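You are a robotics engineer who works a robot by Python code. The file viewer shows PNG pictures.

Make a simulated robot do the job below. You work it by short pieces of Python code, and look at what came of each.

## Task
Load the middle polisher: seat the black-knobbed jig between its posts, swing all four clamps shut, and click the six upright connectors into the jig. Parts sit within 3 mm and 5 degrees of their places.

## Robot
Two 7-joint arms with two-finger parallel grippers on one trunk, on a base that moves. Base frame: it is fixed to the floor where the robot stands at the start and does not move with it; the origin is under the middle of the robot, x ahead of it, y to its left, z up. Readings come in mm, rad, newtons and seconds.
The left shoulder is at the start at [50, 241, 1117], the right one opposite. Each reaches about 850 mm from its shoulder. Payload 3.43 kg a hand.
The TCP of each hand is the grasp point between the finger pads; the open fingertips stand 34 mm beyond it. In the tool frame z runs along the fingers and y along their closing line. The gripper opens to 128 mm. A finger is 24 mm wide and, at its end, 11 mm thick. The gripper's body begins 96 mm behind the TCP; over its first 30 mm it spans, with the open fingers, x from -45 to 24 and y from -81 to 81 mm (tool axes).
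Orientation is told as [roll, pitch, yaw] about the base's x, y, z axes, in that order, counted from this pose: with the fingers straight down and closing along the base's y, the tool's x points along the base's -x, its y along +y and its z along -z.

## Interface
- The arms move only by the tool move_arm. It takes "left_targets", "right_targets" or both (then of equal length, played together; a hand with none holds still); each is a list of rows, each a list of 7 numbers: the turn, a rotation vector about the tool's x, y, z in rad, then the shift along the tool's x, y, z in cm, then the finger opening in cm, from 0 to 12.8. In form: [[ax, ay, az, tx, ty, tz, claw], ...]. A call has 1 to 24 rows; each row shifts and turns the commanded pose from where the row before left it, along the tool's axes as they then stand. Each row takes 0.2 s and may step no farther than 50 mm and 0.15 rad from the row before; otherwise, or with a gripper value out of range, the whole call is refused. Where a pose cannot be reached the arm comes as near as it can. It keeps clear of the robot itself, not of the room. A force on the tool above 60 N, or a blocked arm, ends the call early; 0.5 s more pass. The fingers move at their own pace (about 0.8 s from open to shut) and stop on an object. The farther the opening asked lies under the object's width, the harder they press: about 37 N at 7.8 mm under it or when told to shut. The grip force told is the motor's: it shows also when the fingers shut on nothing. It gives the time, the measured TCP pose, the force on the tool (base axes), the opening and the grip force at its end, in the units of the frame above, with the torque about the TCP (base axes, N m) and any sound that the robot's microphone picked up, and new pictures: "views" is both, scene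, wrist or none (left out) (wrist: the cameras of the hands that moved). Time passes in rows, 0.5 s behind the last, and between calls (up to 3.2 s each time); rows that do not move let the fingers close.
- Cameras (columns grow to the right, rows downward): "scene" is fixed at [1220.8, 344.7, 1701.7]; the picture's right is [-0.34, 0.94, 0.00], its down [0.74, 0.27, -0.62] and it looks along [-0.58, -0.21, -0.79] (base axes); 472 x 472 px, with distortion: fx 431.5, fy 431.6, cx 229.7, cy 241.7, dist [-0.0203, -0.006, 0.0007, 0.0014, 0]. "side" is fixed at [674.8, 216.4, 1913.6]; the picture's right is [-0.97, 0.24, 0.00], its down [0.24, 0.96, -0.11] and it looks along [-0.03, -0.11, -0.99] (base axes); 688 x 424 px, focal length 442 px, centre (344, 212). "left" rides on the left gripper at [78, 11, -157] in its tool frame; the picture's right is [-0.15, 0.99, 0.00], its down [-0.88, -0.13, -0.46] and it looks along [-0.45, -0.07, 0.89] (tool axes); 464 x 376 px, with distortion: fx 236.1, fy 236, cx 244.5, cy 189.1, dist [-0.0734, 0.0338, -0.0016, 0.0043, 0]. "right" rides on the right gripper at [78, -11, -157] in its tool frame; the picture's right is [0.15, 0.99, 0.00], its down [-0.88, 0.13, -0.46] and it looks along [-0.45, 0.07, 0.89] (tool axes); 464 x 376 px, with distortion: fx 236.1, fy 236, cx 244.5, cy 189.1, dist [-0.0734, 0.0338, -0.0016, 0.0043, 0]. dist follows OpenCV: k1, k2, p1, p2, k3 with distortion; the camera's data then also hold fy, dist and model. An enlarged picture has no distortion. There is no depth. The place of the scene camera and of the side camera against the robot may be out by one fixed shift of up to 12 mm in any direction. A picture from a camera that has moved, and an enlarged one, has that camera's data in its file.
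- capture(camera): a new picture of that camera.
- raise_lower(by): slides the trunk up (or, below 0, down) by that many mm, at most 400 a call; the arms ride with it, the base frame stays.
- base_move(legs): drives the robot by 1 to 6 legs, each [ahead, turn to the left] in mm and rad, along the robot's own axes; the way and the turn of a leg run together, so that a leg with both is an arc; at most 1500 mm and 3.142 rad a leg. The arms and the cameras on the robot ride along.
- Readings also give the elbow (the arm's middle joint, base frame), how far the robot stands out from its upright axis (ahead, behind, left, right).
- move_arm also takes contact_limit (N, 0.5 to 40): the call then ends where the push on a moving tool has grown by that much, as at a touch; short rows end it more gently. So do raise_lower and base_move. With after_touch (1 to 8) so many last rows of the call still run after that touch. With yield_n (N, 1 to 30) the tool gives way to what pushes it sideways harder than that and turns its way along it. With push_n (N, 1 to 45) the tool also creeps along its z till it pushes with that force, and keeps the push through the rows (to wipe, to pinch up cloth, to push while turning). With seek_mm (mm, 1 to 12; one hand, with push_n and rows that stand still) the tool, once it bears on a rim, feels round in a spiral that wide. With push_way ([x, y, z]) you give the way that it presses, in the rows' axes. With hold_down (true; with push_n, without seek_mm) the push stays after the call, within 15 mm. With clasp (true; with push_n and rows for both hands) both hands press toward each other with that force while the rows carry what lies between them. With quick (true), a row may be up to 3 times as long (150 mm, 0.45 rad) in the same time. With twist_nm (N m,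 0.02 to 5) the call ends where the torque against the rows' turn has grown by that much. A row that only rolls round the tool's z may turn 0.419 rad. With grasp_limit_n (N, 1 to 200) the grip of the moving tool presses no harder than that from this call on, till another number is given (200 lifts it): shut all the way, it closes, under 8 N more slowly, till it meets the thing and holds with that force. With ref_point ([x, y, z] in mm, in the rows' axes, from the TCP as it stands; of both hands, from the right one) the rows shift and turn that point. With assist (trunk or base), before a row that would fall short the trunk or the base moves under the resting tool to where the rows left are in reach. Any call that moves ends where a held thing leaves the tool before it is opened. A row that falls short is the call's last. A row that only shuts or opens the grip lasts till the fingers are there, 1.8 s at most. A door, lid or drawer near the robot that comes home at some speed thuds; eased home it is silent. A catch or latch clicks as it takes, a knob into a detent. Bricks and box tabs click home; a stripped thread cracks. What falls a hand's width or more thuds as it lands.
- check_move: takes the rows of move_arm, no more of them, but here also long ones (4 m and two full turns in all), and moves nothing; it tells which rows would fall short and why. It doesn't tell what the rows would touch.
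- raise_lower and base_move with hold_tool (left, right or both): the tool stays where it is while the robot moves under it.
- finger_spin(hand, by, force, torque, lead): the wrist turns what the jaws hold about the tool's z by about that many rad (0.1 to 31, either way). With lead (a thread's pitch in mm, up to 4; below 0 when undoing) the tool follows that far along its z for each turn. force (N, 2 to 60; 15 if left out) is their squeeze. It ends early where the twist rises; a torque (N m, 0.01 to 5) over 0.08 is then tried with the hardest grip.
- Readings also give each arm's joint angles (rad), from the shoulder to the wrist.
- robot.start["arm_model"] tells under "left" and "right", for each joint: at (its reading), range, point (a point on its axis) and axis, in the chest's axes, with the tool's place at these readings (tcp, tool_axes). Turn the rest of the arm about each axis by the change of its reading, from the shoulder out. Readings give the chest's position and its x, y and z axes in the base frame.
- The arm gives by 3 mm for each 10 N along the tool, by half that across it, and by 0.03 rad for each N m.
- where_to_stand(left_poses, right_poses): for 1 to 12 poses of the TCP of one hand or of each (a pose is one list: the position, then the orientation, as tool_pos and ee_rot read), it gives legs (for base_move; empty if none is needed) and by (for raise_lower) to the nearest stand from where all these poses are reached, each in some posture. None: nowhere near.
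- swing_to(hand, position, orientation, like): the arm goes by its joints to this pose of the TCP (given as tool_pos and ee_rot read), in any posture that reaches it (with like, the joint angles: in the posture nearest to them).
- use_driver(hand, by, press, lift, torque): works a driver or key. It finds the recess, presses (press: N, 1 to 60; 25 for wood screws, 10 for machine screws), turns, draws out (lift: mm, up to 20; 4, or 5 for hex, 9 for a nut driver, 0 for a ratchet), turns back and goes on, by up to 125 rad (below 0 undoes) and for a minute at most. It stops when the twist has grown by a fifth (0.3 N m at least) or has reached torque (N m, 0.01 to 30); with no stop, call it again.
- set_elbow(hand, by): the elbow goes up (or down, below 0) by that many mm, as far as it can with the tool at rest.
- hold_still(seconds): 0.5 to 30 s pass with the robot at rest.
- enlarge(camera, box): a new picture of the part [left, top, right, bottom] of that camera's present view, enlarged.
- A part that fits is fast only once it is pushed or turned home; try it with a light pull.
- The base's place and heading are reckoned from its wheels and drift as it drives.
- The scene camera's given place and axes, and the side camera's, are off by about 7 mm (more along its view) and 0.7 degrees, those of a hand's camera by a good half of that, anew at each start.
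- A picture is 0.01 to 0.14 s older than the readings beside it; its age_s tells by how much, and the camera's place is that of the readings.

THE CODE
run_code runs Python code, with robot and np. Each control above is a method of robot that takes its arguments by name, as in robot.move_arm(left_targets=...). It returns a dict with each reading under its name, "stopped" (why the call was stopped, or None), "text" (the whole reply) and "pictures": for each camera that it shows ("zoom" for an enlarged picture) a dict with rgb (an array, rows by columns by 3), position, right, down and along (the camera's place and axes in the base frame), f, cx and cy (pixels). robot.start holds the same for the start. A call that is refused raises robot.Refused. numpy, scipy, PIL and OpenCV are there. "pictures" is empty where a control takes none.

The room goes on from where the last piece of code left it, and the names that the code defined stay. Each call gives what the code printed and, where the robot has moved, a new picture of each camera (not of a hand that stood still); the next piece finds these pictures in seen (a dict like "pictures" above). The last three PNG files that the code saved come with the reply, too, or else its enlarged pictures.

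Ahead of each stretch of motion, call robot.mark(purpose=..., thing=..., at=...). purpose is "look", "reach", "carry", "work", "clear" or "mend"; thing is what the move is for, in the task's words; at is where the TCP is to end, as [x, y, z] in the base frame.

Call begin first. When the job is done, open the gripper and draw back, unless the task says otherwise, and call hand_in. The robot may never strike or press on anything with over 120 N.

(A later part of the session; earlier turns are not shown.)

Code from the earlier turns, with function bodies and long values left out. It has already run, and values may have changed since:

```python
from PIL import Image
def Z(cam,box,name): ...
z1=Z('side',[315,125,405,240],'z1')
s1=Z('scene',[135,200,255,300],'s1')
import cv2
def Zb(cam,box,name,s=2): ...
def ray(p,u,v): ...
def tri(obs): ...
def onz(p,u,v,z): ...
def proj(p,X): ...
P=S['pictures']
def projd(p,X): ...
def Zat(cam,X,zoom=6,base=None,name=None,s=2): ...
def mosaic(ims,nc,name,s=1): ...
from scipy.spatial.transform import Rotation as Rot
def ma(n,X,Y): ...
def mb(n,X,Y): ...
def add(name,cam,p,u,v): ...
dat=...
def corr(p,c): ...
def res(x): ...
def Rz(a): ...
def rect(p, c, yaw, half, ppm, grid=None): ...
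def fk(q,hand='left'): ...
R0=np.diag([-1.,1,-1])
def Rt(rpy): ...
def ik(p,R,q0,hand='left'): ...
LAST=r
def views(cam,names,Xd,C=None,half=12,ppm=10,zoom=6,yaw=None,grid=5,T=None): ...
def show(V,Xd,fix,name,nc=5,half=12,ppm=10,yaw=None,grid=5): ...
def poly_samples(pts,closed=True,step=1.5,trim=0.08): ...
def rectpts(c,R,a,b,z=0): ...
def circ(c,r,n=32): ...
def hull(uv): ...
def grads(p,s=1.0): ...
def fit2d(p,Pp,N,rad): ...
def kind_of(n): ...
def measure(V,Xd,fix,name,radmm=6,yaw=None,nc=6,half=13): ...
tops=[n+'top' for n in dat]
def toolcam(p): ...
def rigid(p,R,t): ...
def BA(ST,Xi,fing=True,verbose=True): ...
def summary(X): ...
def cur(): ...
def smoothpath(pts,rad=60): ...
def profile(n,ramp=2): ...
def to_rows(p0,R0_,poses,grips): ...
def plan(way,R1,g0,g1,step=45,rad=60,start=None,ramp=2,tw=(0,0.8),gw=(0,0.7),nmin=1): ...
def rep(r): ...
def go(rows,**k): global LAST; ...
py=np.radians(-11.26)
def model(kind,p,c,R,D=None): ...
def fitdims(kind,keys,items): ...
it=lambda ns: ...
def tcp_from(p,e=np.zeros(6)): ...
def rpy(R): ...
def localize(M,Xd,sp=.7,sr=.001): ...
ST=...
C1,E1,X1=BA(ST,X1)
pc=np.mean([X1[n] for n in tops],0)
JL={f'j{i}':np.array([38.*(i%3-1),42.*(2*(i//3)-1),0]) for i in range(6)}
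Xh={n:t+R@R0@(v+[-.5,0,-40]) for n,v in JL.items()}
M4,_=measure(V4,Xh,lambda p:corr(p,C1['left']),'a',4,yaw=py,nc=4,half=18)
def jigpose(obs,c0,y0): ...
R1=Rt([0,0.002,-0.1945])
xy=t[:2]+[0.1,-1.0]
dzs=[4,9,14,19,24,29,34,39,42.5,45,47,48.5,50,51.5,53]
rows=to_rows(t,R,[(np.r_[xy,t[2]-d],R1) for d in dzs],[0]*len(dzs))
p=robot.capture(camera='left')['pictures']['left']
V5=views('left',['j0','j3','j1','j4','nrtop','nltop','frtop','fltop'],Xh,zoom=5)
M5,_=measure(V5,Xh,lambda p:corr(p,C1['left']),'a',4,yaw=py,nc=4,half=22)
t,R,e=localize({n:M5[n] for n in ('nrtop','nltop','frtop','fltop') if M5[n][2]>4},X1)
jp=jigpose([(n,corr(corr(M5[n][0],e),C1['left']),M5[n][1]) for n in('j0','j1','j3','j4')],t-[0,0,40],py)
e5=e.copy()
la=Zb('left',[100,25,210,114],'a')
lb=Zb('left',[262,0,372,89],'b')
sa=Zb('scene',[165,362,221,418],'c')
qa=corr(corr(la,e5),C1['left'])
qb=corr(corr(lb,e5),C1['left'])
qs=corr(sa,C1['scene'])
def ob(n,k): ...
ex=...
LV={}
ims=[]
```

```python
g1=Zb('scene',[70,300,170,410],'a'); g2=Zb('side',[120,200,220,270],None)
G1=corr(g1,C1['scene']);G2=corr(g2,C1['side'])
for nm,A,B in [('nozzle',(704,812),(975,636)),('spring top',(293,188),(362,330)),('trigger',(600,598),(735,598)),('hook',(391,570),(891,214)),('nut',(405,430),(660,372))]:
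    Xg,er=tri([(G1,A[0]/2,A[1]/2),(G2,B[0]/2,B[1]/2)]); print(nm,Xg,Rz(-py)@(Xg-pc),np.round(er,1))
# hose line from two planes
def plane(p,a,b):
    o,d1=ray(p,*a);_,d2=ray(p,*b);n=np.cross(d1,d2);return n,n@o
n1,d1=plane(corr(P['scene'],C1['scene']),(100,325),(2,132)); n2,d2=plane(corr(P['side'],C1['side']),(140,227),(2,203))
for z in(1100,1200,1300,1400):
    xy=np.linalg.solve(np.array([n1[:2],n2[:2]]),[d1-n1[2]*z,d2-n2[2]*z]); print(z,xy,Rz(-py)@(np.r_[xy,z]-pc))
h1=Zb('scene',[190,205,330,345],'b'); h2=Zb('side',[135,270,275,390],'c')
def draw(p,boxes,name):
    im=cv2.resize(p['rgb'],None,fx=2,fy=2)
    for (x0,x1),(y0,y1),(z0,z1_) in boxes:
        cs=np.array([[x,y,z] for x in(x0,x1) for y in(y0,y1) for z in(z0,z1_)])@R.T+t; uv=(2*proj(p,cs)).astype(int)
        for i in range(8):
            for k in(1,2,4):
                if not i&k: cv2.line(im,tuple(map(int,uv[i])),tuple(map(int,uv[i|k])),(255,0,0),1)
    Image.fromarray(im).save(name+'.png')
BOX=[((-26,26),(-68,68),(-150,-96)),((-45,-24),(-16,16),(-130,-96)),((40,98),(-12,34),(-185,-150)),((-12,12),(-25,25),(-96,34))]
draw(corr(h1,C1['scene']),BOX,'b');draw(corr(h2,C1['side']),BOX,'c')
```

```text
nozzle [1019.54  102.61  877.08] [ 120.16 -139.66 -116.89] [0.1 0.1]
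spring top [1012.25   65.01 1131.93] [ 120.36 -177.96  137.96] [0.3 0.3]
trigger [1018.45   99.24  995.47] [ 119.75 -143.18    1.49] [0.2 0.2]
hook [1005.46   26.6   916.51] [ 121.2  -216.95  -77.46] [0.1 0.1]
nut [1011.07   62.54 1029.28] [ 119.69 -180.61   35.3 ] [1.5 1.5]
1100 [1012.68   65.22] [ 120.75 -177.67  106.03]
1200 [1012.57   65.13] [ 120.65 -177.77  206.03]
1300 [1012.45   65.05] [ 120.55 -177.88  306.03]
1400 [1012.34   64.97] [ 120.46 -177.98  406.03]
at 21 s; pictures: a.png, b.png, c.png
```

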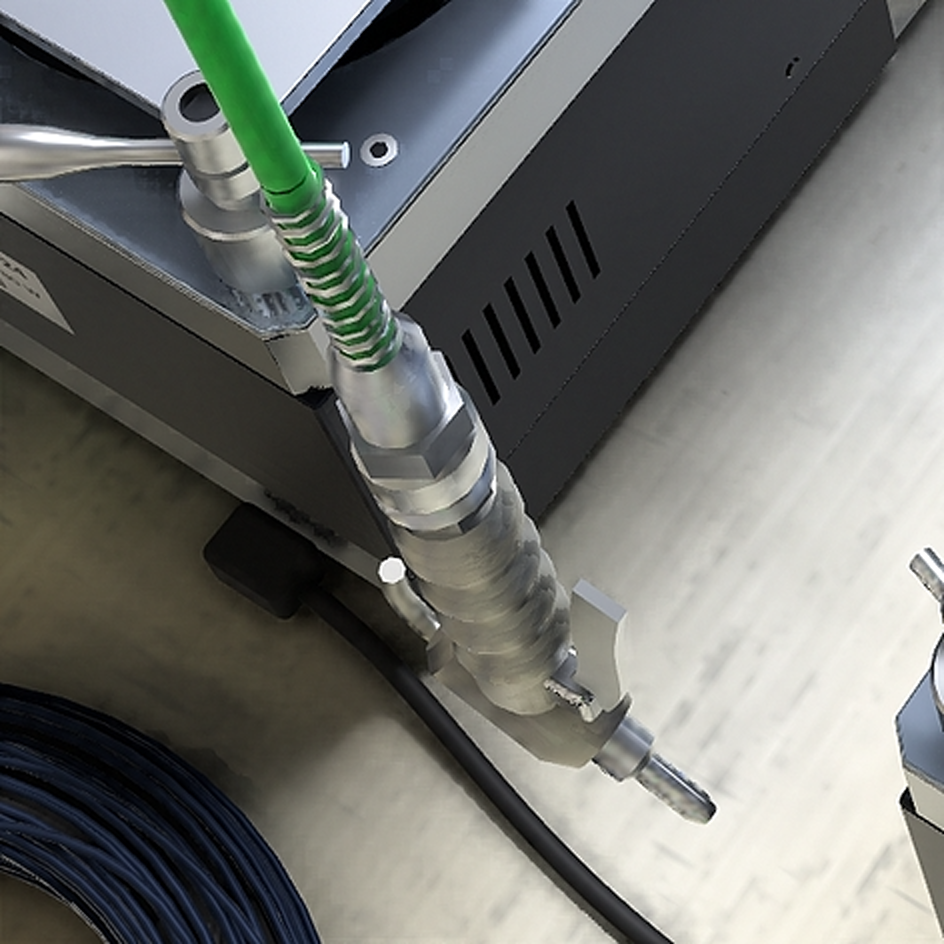

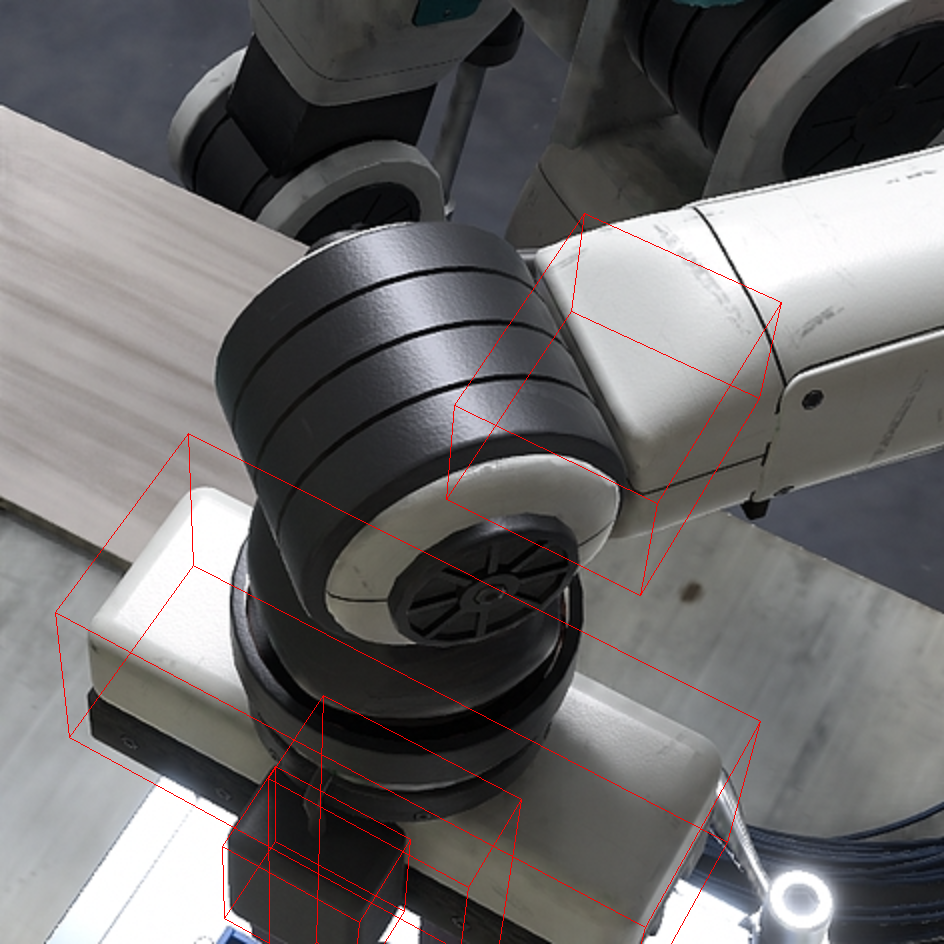

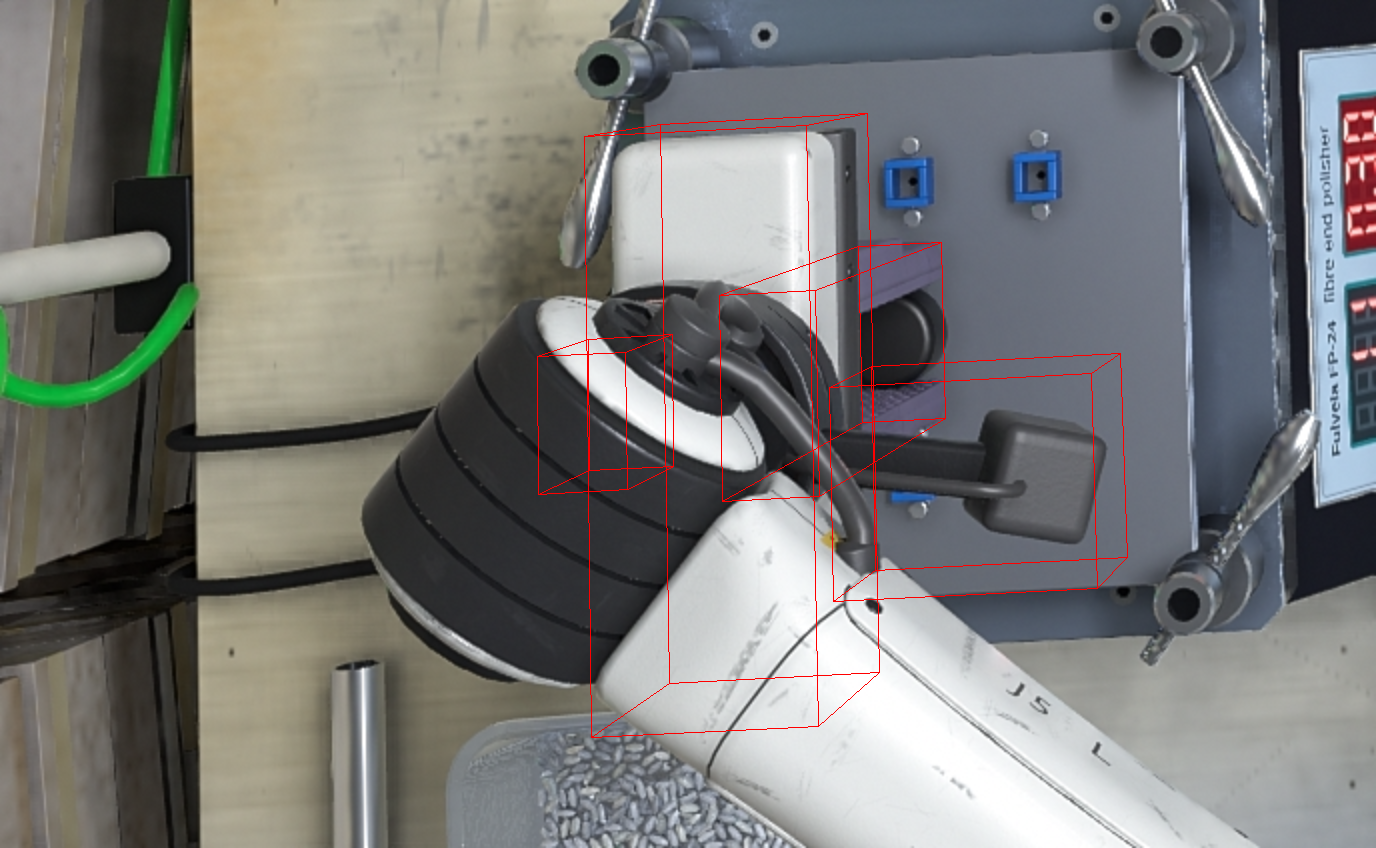

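```python
C1,E1,X1=BA(ST,X1,verbose=False); summary(X1); pc=np.mean([X1[n] for n in tops],0)
def Wd(u,v,z): return np.r_[(pc+Rz(py)@[u,v,0])[:2],z]
def Bf(Xw): return np.r_[(Rz(-py)@(np.array(Xw)-pc))[:2],Xw[2]]
POST=dict(nr=(-81.5,-79),nl=(-81.5,79),fr=(81.5,-79),fl=(81.5,79))
ANG=dict(nr=(112.4,224.1),nl=(-126.7,-224.1),fr=(73.2,-44.1),fl=(-66.9,44.1))
hr=[9,20,26,34,42,48,54,59];hw=[2.6,2.7,3.4,5.2,6.7,7,5.8,3]
aa=np.linspace(0,2*np.pi,72,endpoint=False)+.01
FS=np.stack([np.sign(np.cos(aa))*8.7+3*np.cos(aa),np.sign(np.sin(aa))*8+3*np.sin(aa)],1); FS=poly_samples(FS,step=1,trim=0)[0]
def fpos(n,th,psi=0,gap=0,r=42):
    s=np.sign(ANG[n][1]-ANG[n][0]); a=np.radians(th); e=np.array([np.cos(a),np.sin(a)]); nn=s*np.array([-e[1],e[0]])
    F=FS@Rz(psi)[:2,:2].T; off=(F@nn+np.interp(r+F@e,hr,hw)).max()+gap
    return np.array(POST[n])+r*e-off*nn
for n in POST: print(n,fpos(n,ANG[n][0],gap=4),fpos(n,ANG[n][1]))
t,R,e=localize({n:M5[n] for n in ('nrtop','nltop','fltop')},X1)
s0=fpos('nl',ANG['nl'][0],gap=4)
rows=[[0,0,0,0,0,0,3.8]]+plan([t+[0,0,36],Wd(*s0,t[2]+36),Wd(*s0,1003.5)],Rt([0,0,py]),38,0,step=25,start=(t,R),rad=[14,28],gw=(.3,.6),ramp=1)
print(len(rows),robot.check_move(left_targets=rows)['text'])
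robot.mark(purpose='reach',thing='near-left clamp',at=Wd(*s0,1003.5).tolist())
go(rows,views='wrist')
```

```text
posts [929.06 263.72 994.34] 163.03546314628844 158.10057845505565 -11.154984931135377 -11.180011563550604
j [607.57  65.11 773.17] 37.976583033011465 83.97305172183108 -10.35833444839051 -10.339630251802157
c [583.88 -64.68 808.16] 44.98410604967223 39.97224099093074 -10.347954380173428 -10.31103943330414
nr [-75.25 -30.99] [-126.57  -92.85]
nl [-86.33  30.22] [-126.57   92.85]
fr [ 71.21 -32.02] [126.57 -92.85]
fl [75.76 30.89] [126.57  92.85]
loc [ 929.21  264.35 1015.88] [   2.     1.8 -193.6] e [-0.1  -0.18 -0.25] [ 0.02 -0.04  0.27] res [ 0.1 -0.   0.  -0.1 -0.1  0.2]
9 every row is in reach
t 24.5 stop None pos [850.6, 309.3, 1002.0] rot [0.0, -0.005, -0.194] F [0.7, 0.1, -0.2] M [-0.01, 0.02, 0.04] w 0.0 28.7
   q [2.047, 1.73, -1.922, 1.965, -1.595, 1.71, -2.365] elbow [667.4, 544.0, 1191.5] chest [283.6, 148.5, 1216.0]
   >> left joints allow a turn about the tool's z of: [0.524, -5.236]
at 25 s; pictures: scene, left, side
```

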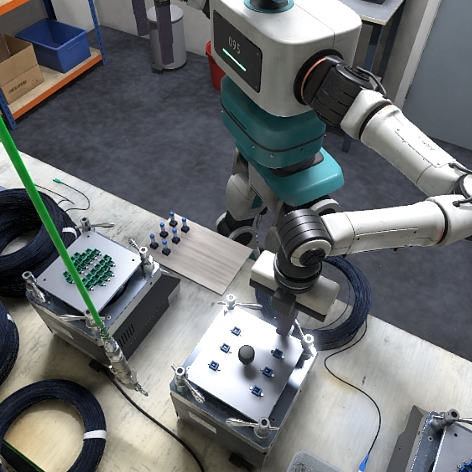

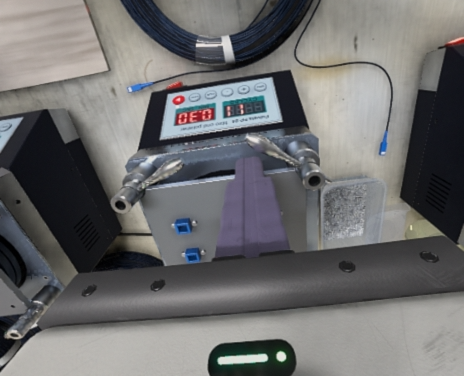

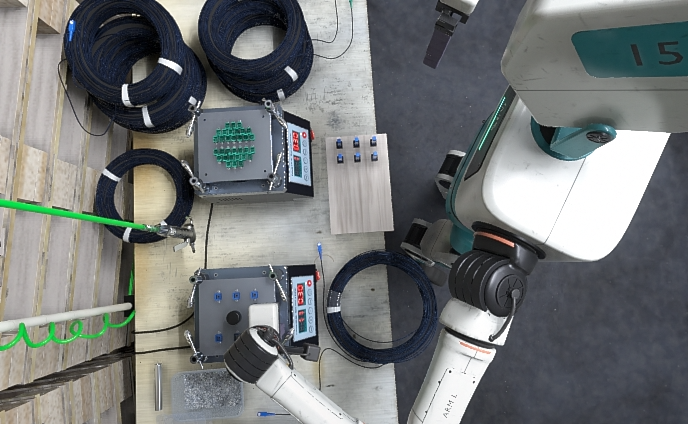

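```python
py=np.radians(-11.17); jy=np.radians(-10.34)
allk=[f'k{i}' for i in range(6)]
for i in range(6): JL[f'k{i}']=JL[f'j{i}']; X1[f'k{i}']=Wd(*(JL[f'j{i}'][:2]+[-.4,.7]),975.8)
def jigcheck(ns_scene,ns_side,name='c',upd=True):
    Ma,i1=measure(views('scene',ns_scene,X1),X1,lambda p:corr(p,C1['scene']),None,1.3,yaw=py)
    Mb,i2=measure(views('side',ns_side,X1),X1,lambda p:corr(p,C1['side']),None,1.3,yaw=py)
    if name: mosaic(i1+i2,6,name)
    jp=jigpose([(n,corr(Ma[n][0],C1['scene']),Ma[n][1]) for n in Ma]+[(n,corr(Mb[n][0],C1['side']),Mb[n][1]) for n in Mb],Wd(0,0,975.8),py)
    print('jig in polisher frame',Bf(jp[:3]),np.degrees(jp[5]-py).round(2))
    if upd:
        for n in allk: X1[n]=jp[:3]+Rz(jp[5])@JL[n]
    return jp
jp=jigcheck(allk,['k0','k1','k2','k5'])
def here(ns,name=None,thr=3.8,radmm=3.5):
    M,_=measure(views('left',ns,X1,zoom=5),X1,lambda p:corr(p,C1['left']),name,radmm,yaw=py if ns[0][0]!='c' else jy)
    M={n:m for n,m in M.items() if m[2]>thr}; print(list(M),end=' ')
    return (*localize(M,X1),M)
t,R,e,M=here(['nrtop','nltop','k0','k1'])
print(Bf(t))
Zb('left',[215,115,331,209],'a')
def arc(n,t,R,th0=None,th1=None,k=12,Rend=None,zlow=995):
    a0,a1=ANG[n]; th0=a0 if th0 is None else th0; th1=a1 if th1 is None else th1
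    poses=[];Rv=Rt([0,0,py])
    for th in np.linspace(th0,th1,k+1)[1:]:
        f=fpos(n,th); w=np.clip((abs(f[0])-96)/16,0,1); z=t[2]+(zlow-t[2])*w
        poses.append((Wd(*f,z),Rv))
    return to_rows(t,R,poses,[0]*k)
assert 1001<t[2]<1004.3
robot.mark(purpose='work',thing='near-left clamp',at=Wd(*fpos('nl',ANG['nl'][1]),995).tolist())
go(arc('nl',t,R),contact_limit=9,views='wrist')
Zat('scene',X1['nltop']+[0,0,-20],5,name='b')
```

```text
jig [928.66 264.45 975.64] [ -0.02  -0.05 -11.18] res [-0.2 -0.1 -0.1  0.1 -0.1  0.   0.1  0.1 -0.2 -0.2 -0.2  0.   0.1  0.2
  0.2  0.3 -0.   0.2  0.1  0.1 -0.  -0. ]
jig in polisher frame [ -0.53   0.64 975.64] -0.01
['nrtop', 'nltop', 'k0', 'k1'] loc [ 850.17  310.04 1002.24] [   2.1   -2.7 -195. ] e [ 0.47 -0.23 -1.3 ] [ 0.36  0.09 -0.16] res [-0.3  0.3  0.3  0.   0.  -0.2  0.1 -0.3]
[ -86.36   30.16 1002.24]
t 28.4 stop None pos [823.4, 379.4, 994.3] rot [-0.007, 0.0, -0.197] F [-0.2, -0.5, 1.3] M [0.0, -0.04, 0.01] w 0.0 29.3
   q [1.967, 1.967, -1.794, 2.033, -1.637, 1.765, -2.538] elbow [603.4, 580.0, 1173.8] chest [283.2, 148.9, 1215.8]
   >> left joints allow a turn about the tool's z of: [0.349, -5.411]
at 28 s; pictures: scene, left, side, c.png, a.png, b.png
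```

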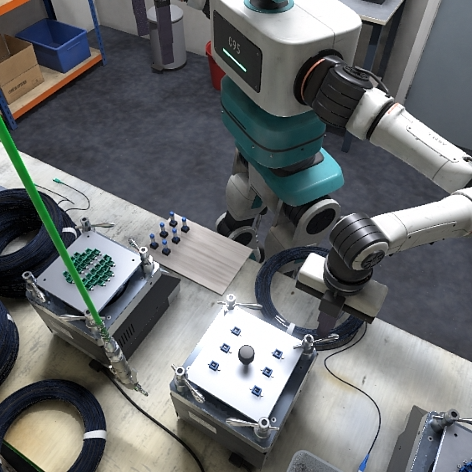

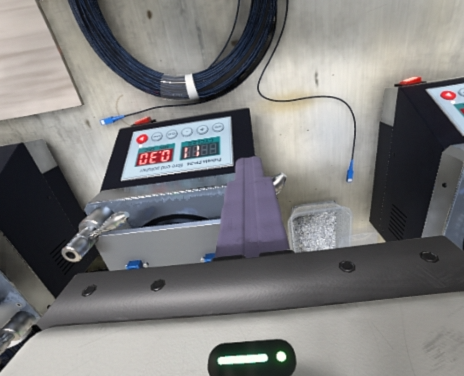

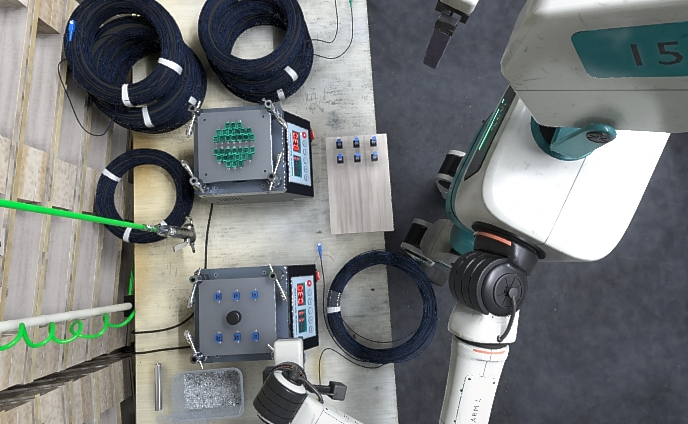

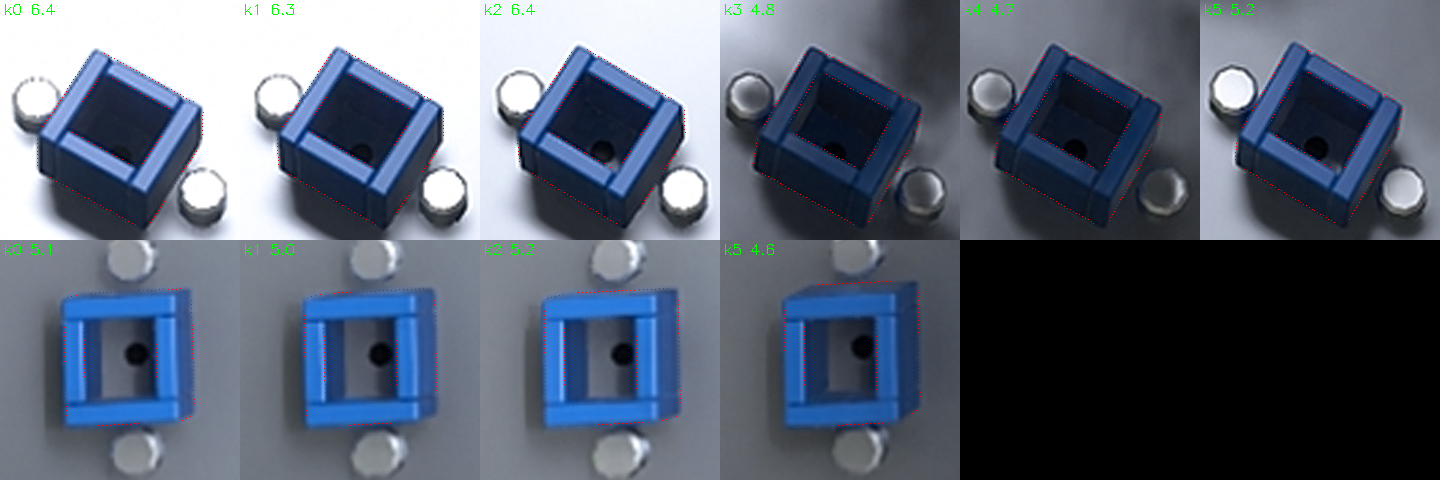

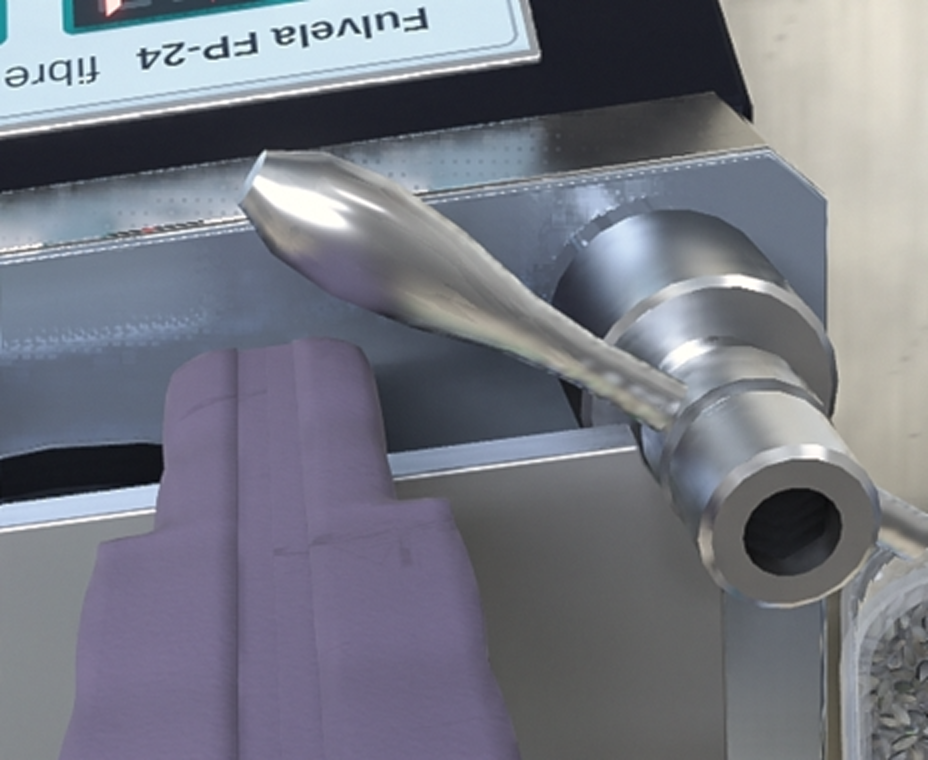

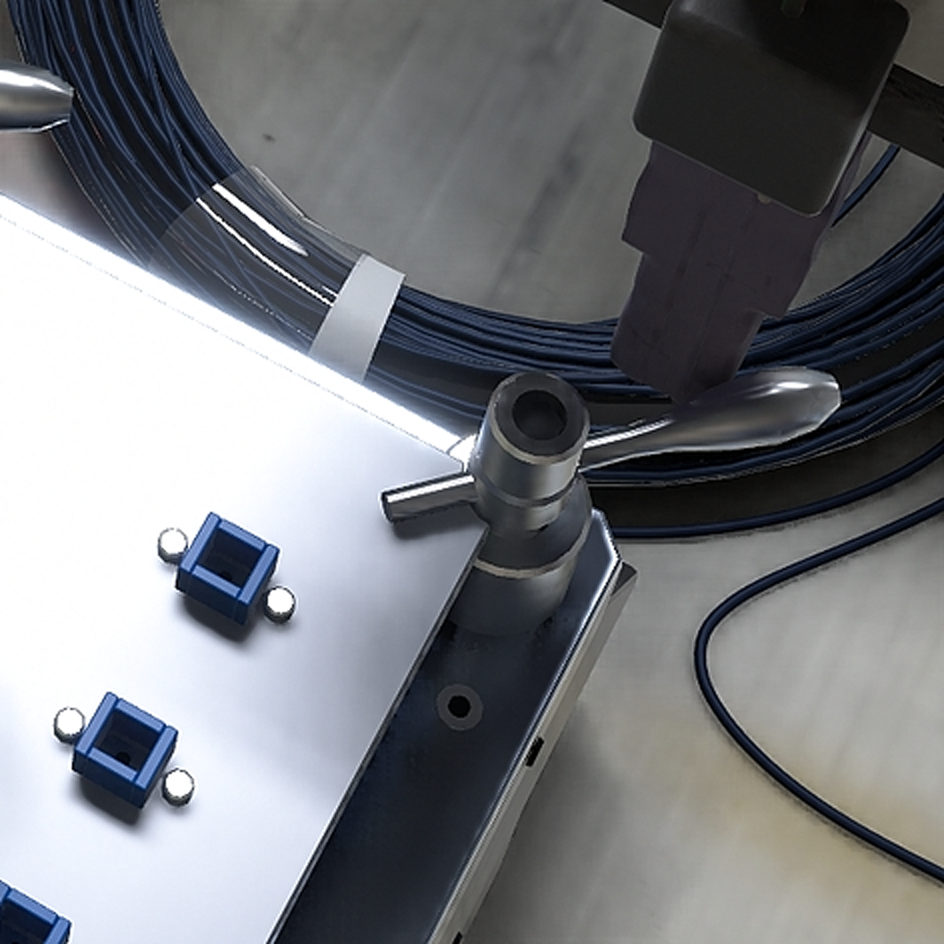

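```python
def lever_angle(n,guess,cam='scene',span=25):
    c=np.r_[X1[n+'top'][:2],971.2]; a=np.radians(guess)+py
    q=corr(Zat(cam,c+18*np.array([np.cos(a),np.sin(a),0]),6),C1[cam]); gx,gy=grads(q,1.2)
    rr=np.r_[np.arange(-24,-13,.5),np.arange(16,56,.5)]; w=np.interp(rr,hr,hw); best=[]
    def mdl(th):
        a=np.radians(th)+py; e=np.array([np.cos(a),np.sin(a),0]); A=c+rr[:,None]*e
        s=np.cross(e,c-q['position']);s/=np.linalg.norm(s)
        Pp=np.vstack([proj(q,A+w[:,None]*s),proj(q,A-w[:,None]*s)]); d=proj(q,A[-1])-proj(q,A[0]);d/=np.linalg.norm(d)
        return Pp,np.array([d[1],-d[0]])
    ths=guess+np.arange(-span,span,.2)
    for th in ths:
        Pp,N=mdl(th);Q=(Pp[None]-.5).astype(np.float32)
        g=cv2.remap(gx,Q[...,0],Q[...,1],1)*N[0]+cv2.remap(gy,Q[...,0],Q[...,1],1)*N[1]; best.append(np.sqrt(np.linalg.norm(g,axis=-1)).mean())
    th=ths[np.argmax(best)]; im=q['rgb'].copy()
    for a in mdl(th)[0][::2]: cv2.circle(im,(int(a[0]),int(a[1])),0,(255,0,0),-1)
    print(n,cam,'angle',round(th,1),'diag',ANG[n][1]); return th,im
th,im=lever_angle('nl',-224)
mosaic([im],1,'a',2)
print(Bf(cur()[0]),Bf(tcp_from(seen['left'])[0]))
print(LAST['text'])
```

```text
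nl scene angle -223.2 diag -224.1
[-126.07   93.02  994.3 ] [-125.95   92.86  995.01]
time_s: 28.4
left_tool_pos: [823.4, 379.4, 994.3]
left_ee_rot: [-0.007, 0.0, -0.197]
left_contact_force: [-0.2, -0.5, 1.3]
left_moment: [0.0, -0.04, 0.01]
left_gripper_width: 0.0
left_finger_force: 29.3
left_joint angles: [1.967, 1.967, -1.794, 2.033, -1.637, 1.765, -2.538]
left_elbow: [603.4, 580.0, 1173.8]
right_tool_pos: [421.9, -122.1, 1242.2]
right_ee_rot: [0.002, 0.0, -0.722]
right_contact_force: [0.3, -0.3, 0.0]
right_moment: [-0.04, -0.04, -0.03]
right_gripper_width: 128.0
right_finger_force: 0.0
right_joint angles: [1.995, 0.51, -1.082, 1.953, -0.906, 2.011, -1.447]
right_elbow: [258.6, -335.3, 1340.1]
left joints allow a turn about the tool's z of: [0.349, -5.411]
trunk travel left (down, up): [-388.0, 13.0]
robot x, y, heading: [282.6, 148.1, -0.721]
stands out: [365.0, 280.0, 600.0, 445.0]
chest position: [283.2, 148.9, 1215.8]
chest axes: [[0.7501, -0.6613, 0.0004], [0.6613, 0.7501, -0.0001], [-0.0003, 0.0003, 1.0]]
at 28 s; pictures: a.png
```

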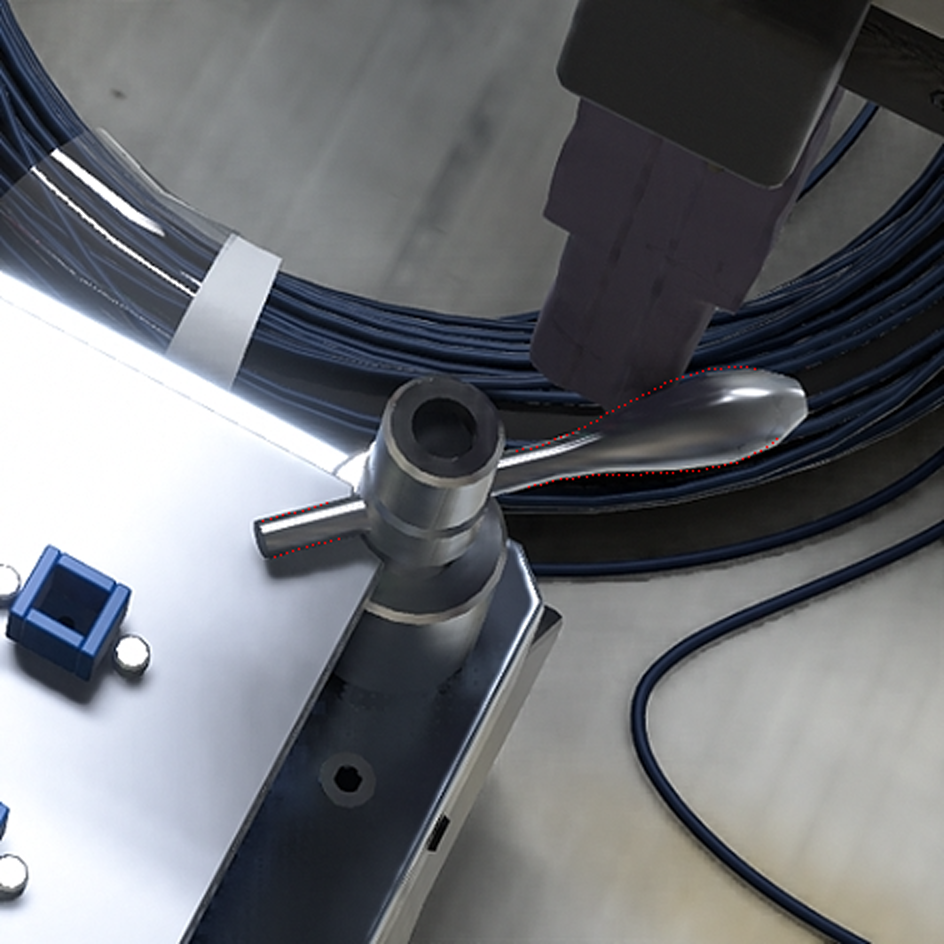

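```python
def arc_rel(n,th0,th1,k,R):
    ps=[Wd(*fpos(n,th),995) for th in np.linspace(th0,th1,k+1)]
    return to_rows(ps[0],R,[(p,R) for p in ps[1:]],[0]*k)
go(arc_rel('nl',-224.1,-231,6,cur()[1]),contact_limit=5,views='none')
th,im=lever_angle('nl',-226); mosaic([im],1,'a',2)
```

```text
t 30.0 stop stopped in row 6 (left hand): the force on the tool changed by as much as was asked; the commanded pose now lies on the row's line, as far along as the tool got pos [823.8, 379.0, 994.6] rot [-0.007, 0.001, -0.197] F [-1.0, -0.9, -0.4] M [-0.04, 0.09, -0.01] w 0.0 28.4
   q [1.963, 1.965, -1.791, 2.026, -1.635, 1.763, -2.543] elbow [603.4, 580.0, 1173.8] chest [283.4, 148.3, 1215.8]
   >> left joints allow a turn about the tool's z of: [0.349, -5.585]
   >> stopped in row 6 (left hand): the force on the tool changed by as much as was asked; the commanded pose now lies on the row's line, as far along as the tool got
nl scene angle -223.8 diag -224.1
at 30 s; pictures: scene, side, a.png
```

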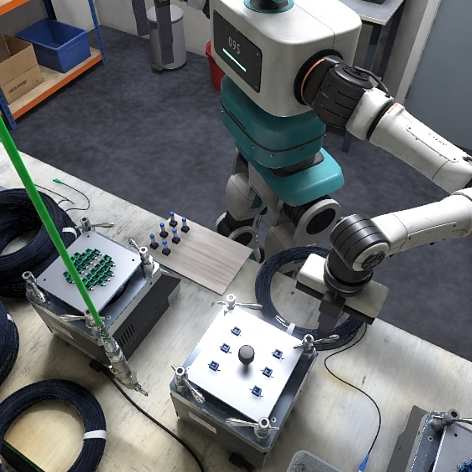

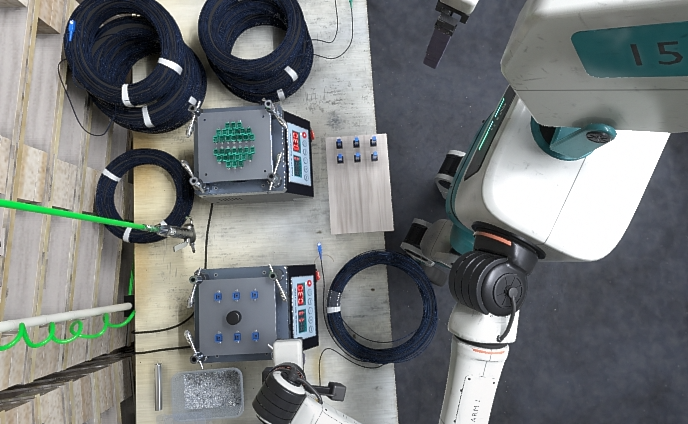

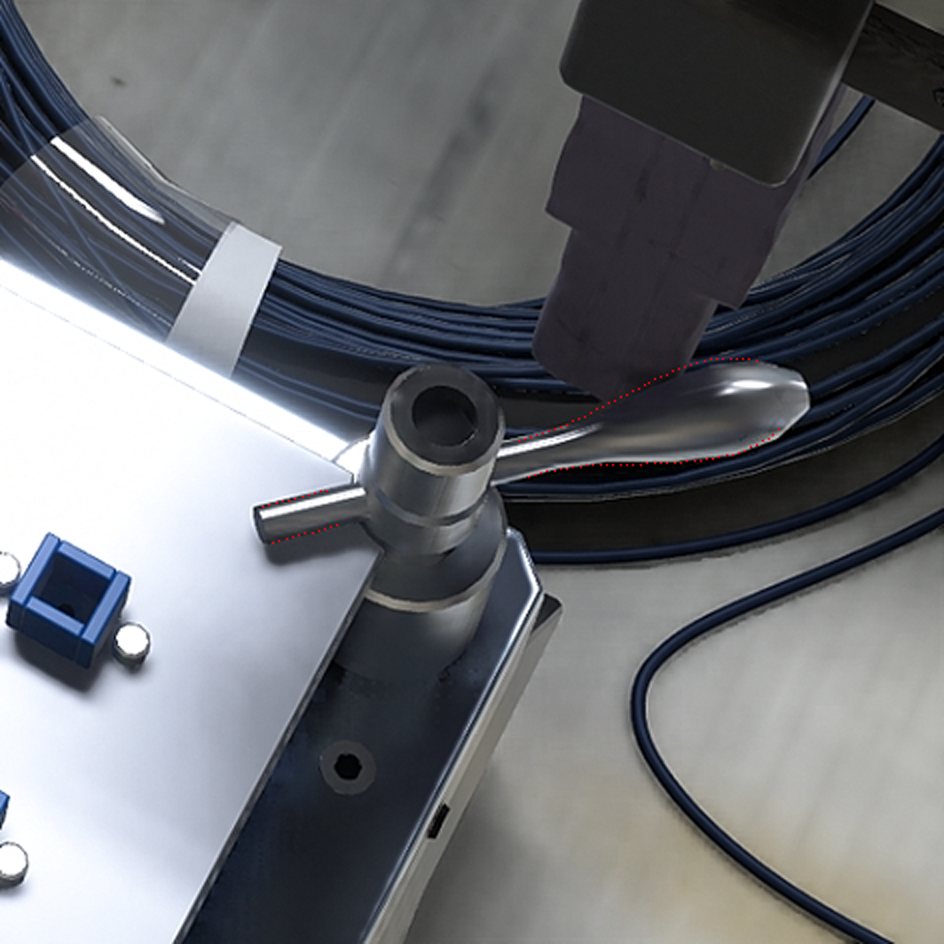

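```python
def Rh(psi=0,tu=0,tv=0): return Rz(py)@Rot.from_rotvec([tv,-tu,0]).as_matrix()@Rz(psi)@R0
def arc2(n,t,R,psi0=0,psi1=0,tu=0,tv=0,k=13,over=6):
    a0,a1=ANG[n]; s=np.sign(a1-a0); ths=np.r_[np.linspace(a0,a1-3*s,k+1)[1:],a1+s*np.array([-1,.5,2,3.3,4.6,over])]
    poses=[]
    for th in ths:
        x=np.clip((th-a0)/(a1-3*s-a0),0,1); psi=psi0+(psi1-psi0)*x
        f=fpos(n,th,psi); w=np.clip((abs(f[0])-97)/16,0,1); w2=np.clip((x-.2)/.5,0,1)
        Rr=Rh(psi,tu*w2,tv*w2); ref=Wd(*f,t[2]+(995-t[2])*w-24)
        poses.append((ref-24*Rr[:,2],Rr))
    return to_rows(t,R,poses,[0]*len(poses)),poses
def fused():
    a,A=cur(); b,B=tcp_from(robot.capture(camera='left')['pictures']['left'])
    return (a+b)/2,Rot.from_matrix([A,B]).mean().as_matrix()
def hop(nfrom,nto,t,R,psi=0,ztop=1045):
    a0,a1=ANG[nfrom]; a=np.radians(a1); nn=np.sign(a1-a0)*np.array([-np.sin(a),np.cos(a),0]); b=-Rz(py)@nn
    s0=fpos(nto,ANG[nto][0],psi,gap=4); end=Wd(*s0,1003.3)
    return plan([t+4*b+[0,0,5],np.r_[(t+6*b)[:2],ztop],Wd(*s0,ztop),end],Rh(psi),0,0,step=38,start=(t,R),rad=[3,28,28],ramp=2,tw=(.12,.8)),end
qq=np.array(LAST['left_joint angles'])
def iktest(poses):
    global qq
    ch=np.array(LAST['chest position']);A=np.array(LAST['chest axes'])
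    for p,Rr in poses:
        q,er=ik(A@(p-ch),A@Rr,np.array([2.05,1.4,-2,1.5,-1.5,1.6,-2.4])); print(Bf(p),round(er,1),q)
for n,kw in(('fl',dict(psi0=0,psi1=.4,tu=.14)),('fr',dict(psi0=.3,psi1=.3,tu=.16,tv=-.1))):
    _,poses=arc2(n,Wd(*fpos(n,ANG[n][0],kw['psi0'],4),1003),Rh(kw['psi0']),**kw); iktest(poses[::3])
t,R=fused(); rows,end=hop('nl','fl',t,R)
print(len(rows),robot.check_move(left_targets=rows)['text'])
robot.mark(purpose='reach',thing='far-left clamp',at=end.tolist())
go(rows,views='wrist')
t,R,e,M=here(['k0','k1','k2','k3','k4','k5','nltop'],'a'); print(Bf(t),Bf(end))
```

```text
[  85.66   32.33 1003.  ] 0.0 [ 1.9   1.22 -1.98  1.11 -1.42  1.53 -2.72]
[103.81  37.82 999.22] 0.0 [ 1.87  1.18 -1.97  1.02 -1.42  1.49 -2.67]
[117.61  52.3  994.89] 0.0 [ 1.86  1.2  -1.98  1.02 -1.44  1.42 -2.61]
[123.54  73.28 994.77] 0.0 [ 1.87  1.24 -1.98  1.02 -1.46  1.38 -2.55]
[122.28  92.31 994.77] 0.0 [ 1.88  1.26 -1.99  0.99 -1.46  1.38 -2.51]
[121.41  95.66 994.77] 0.0 [ 1.88  1.27 -1.99  0.99 -1.46  1.38 -2.51]
[120.49  98.34 994.77] 0.0 [ 1.88  1.28 -1.99  0.99 -1.46  1.38 -2.52]
[  80.23  -31.82 1003.  ] 0.0 [ 1.89  1.13 -1.98  1.19 -1.4   1.51 -2.29]
[ 101.1   -36.43 1000.52] 0.0 [ 1.85  1.09 -1.96  1.1  -1.39  1.46 -2.33]
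[116.46 -51.52 994.8 ] 0.0 [ 1.83  1.09 -1.95  1.12 -1.4   1.36 -2.32]
[123.53 -67.42 994.57] 0.0 [ 1.82  1.1  -1.94  1.16 -1.41  1.3  -2.28]
[123.41 -88.08 994.57] 0.0 [ 1.82  1.06 -1.94  1.16 -1.41  1.29 -2.24]
[122.1  -92.16 994.57] 0.0 [ 1.82  1.05 -1.94  1.17 -1.41  1.29 -2.23]
[120.74 -95.36 994.57] 0.0 [ 1.82  1.05 -1.94  1.17 -1.41  1.29 -2.22]
10 every row is in reach
t 32.5 stop None pos [1011.0, 280.2, 1002.5] rot [0.004, -0.001, -0.194] F [0.4, -0.1, -0.2] M [-0.01, -0.01, 0.02] w 0.0 29.2
   q [1.691, 1.26, -1.663, 1.161, -1.55, 1.607, -2.712] elbow [753.5, 435.6, 1229.9] chest [283.4, 148.5, 1215.8]
   >> left joints allow a turn about the tool's z of: [0.175, -5.585]
['k0', 'k1', 'k2', 'k3', 'k4', 'k5'] loc [1009.77  280.42 1003.06] [   5.5   -0.8 -192.6] e [ 0.2  -0.9   0.27] [ 0.35  1.03 -0.18] res [  0.7  -0.    0.5   0.4  -0.   -0.4  -1.8 -18.    0.3   1.5  -0.2   0.4]
[  75.95   32.02 1003.06] [  75.76   30.89 1003.3 ]
at 32 s; pictures: scene, left, side, a.png
```

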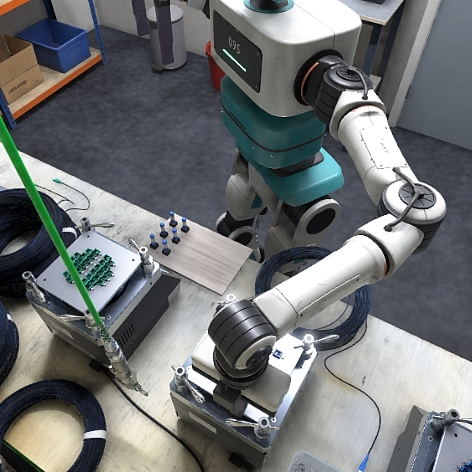

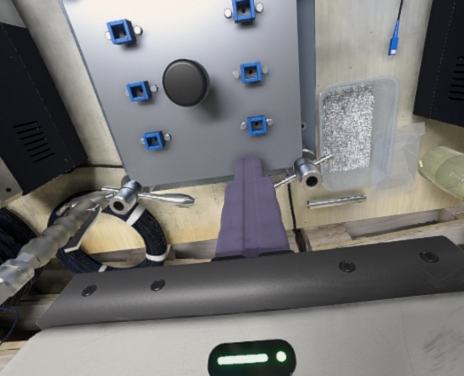

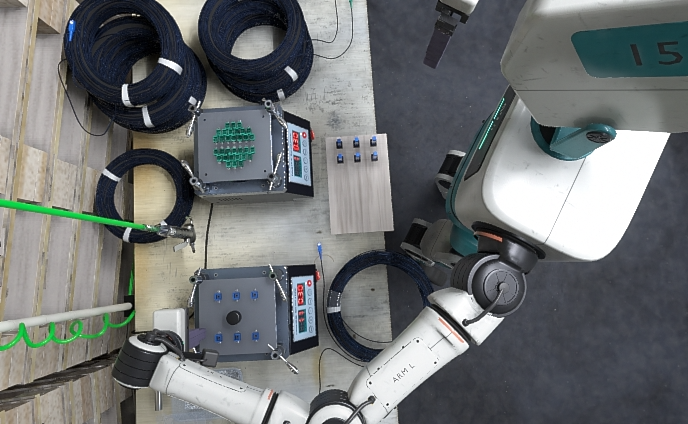

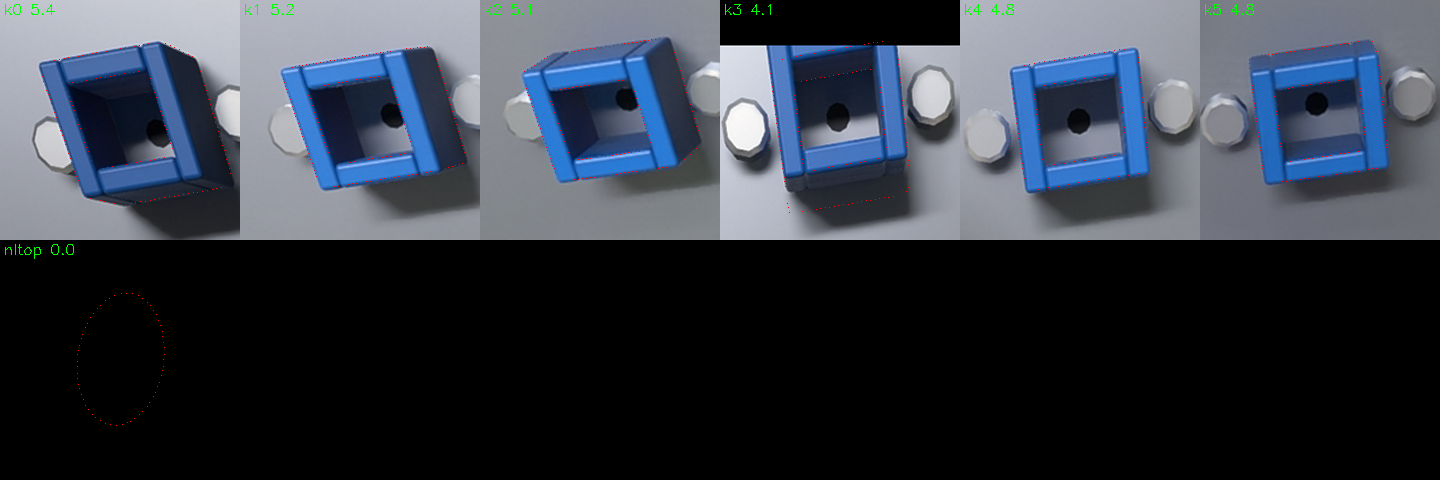

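```python
t,R,e,M=here(['k0','k1','k2','k4','k5','frtop','fltop']); ST.append(('left',M,0))
rows,poses=arc2('fl',t,R,psi0=0,psi1=.4,tu=.12)
ck=robot.check_move(left_targets=rows)['text']; print(ck); assert 'every row' in ck
robot.mark(purpose='work',thing='far-left clamp',at=poses[-4][0].tolist())
go(rows,contact_limit=7,views='wrist')
th,im=lever_angle('fl',44); th,im2=lever_angle('fl',44,'left'); mosaic([im],1,'a',2)
```

```text
['k0', 'k1', 'k2', 'k4', 'k5', 'frtop', 'fltop'] loc [1009.88  280.36 1002.97] [   5.3   -0.6 -193.8] e [ 0.31 -0.8   0.4 ] [0.52 0.27 0.7 ] res [-0.1 -0.2 -0.   0.3 -0.2 -0.5 -0.1  0.6 -0.3 -0.2  0.4 -0.6  0.4  0.4]
every row is in reach
t 37.5 stop None pos [1067.1, 334.6, 994.3] rot [-0.045, -0.112, 0.203] F [-1.8, -3.1, -0.9] M [-0.05, -0.01, 0.01] w 0.0 28.8
   q [1.646, 1.264, -1.635, 0.941, -1.581, 1.47, -2.541] elbow [753.6, 439.3, 1222.2] chest [283.5, 148.1, 1215.8]
   >> left joints allow a turn about the tool's z of: [0.349, -5.411]
fl scene angle 66.0 diag 44.1
fl left angle 41.6 diag 44.1
at 38 s; pictures: scene, left, side, a.png
```

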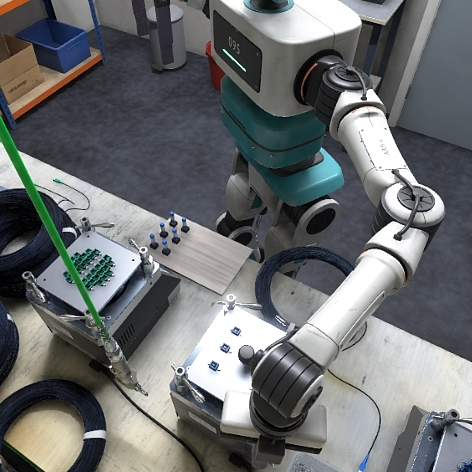

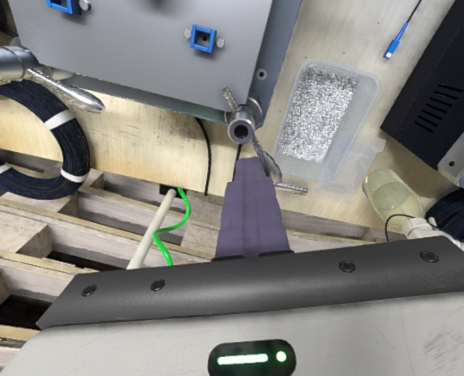

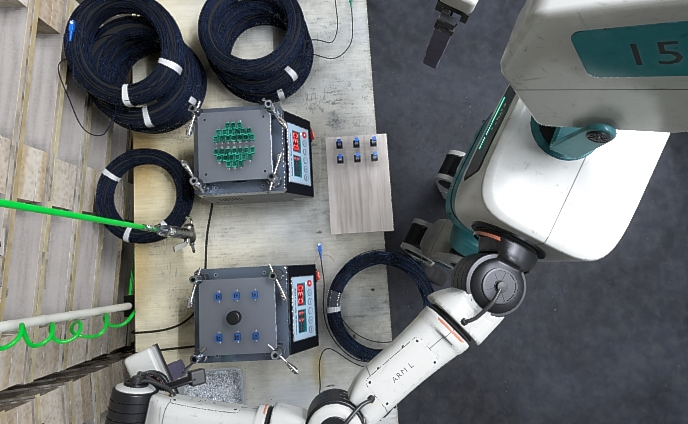

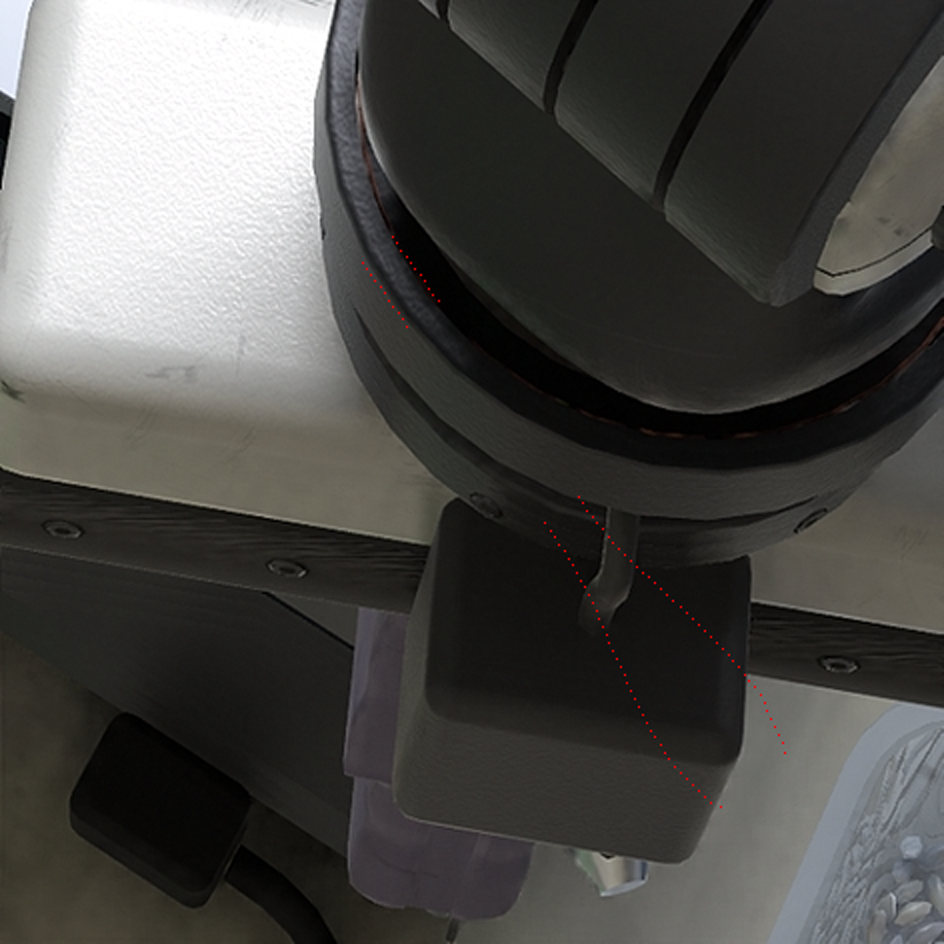

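```python
def lever_angle_h(n,guess,e):
    keep=C1['left'].copy(); C1['left']=keep+e
    try: return lever_angle(n,guess,'left',12)
    finally: C1['left']=keep
t,R,e,M=here(['k5','fltop','flscr']); print(Bf(t))
th,im=lever_angle_h('fl',44,e); mosaic([im],1,'a',2)
```

```text
['k5', 'fltop', 'flscr'] loc [1066.53  334.68  995.64] [ -47.5 -112.6  202.5] e [-0.13 -0.73 -1.08] [0.14 0.12 0.12] res [-0.4 -0.2 -0.  -0.2  0.5  0.3]
[121.12  96.25 995.64]
fl left angle 42.8 diag 44.1
at 38 s; pictures: a.png
```

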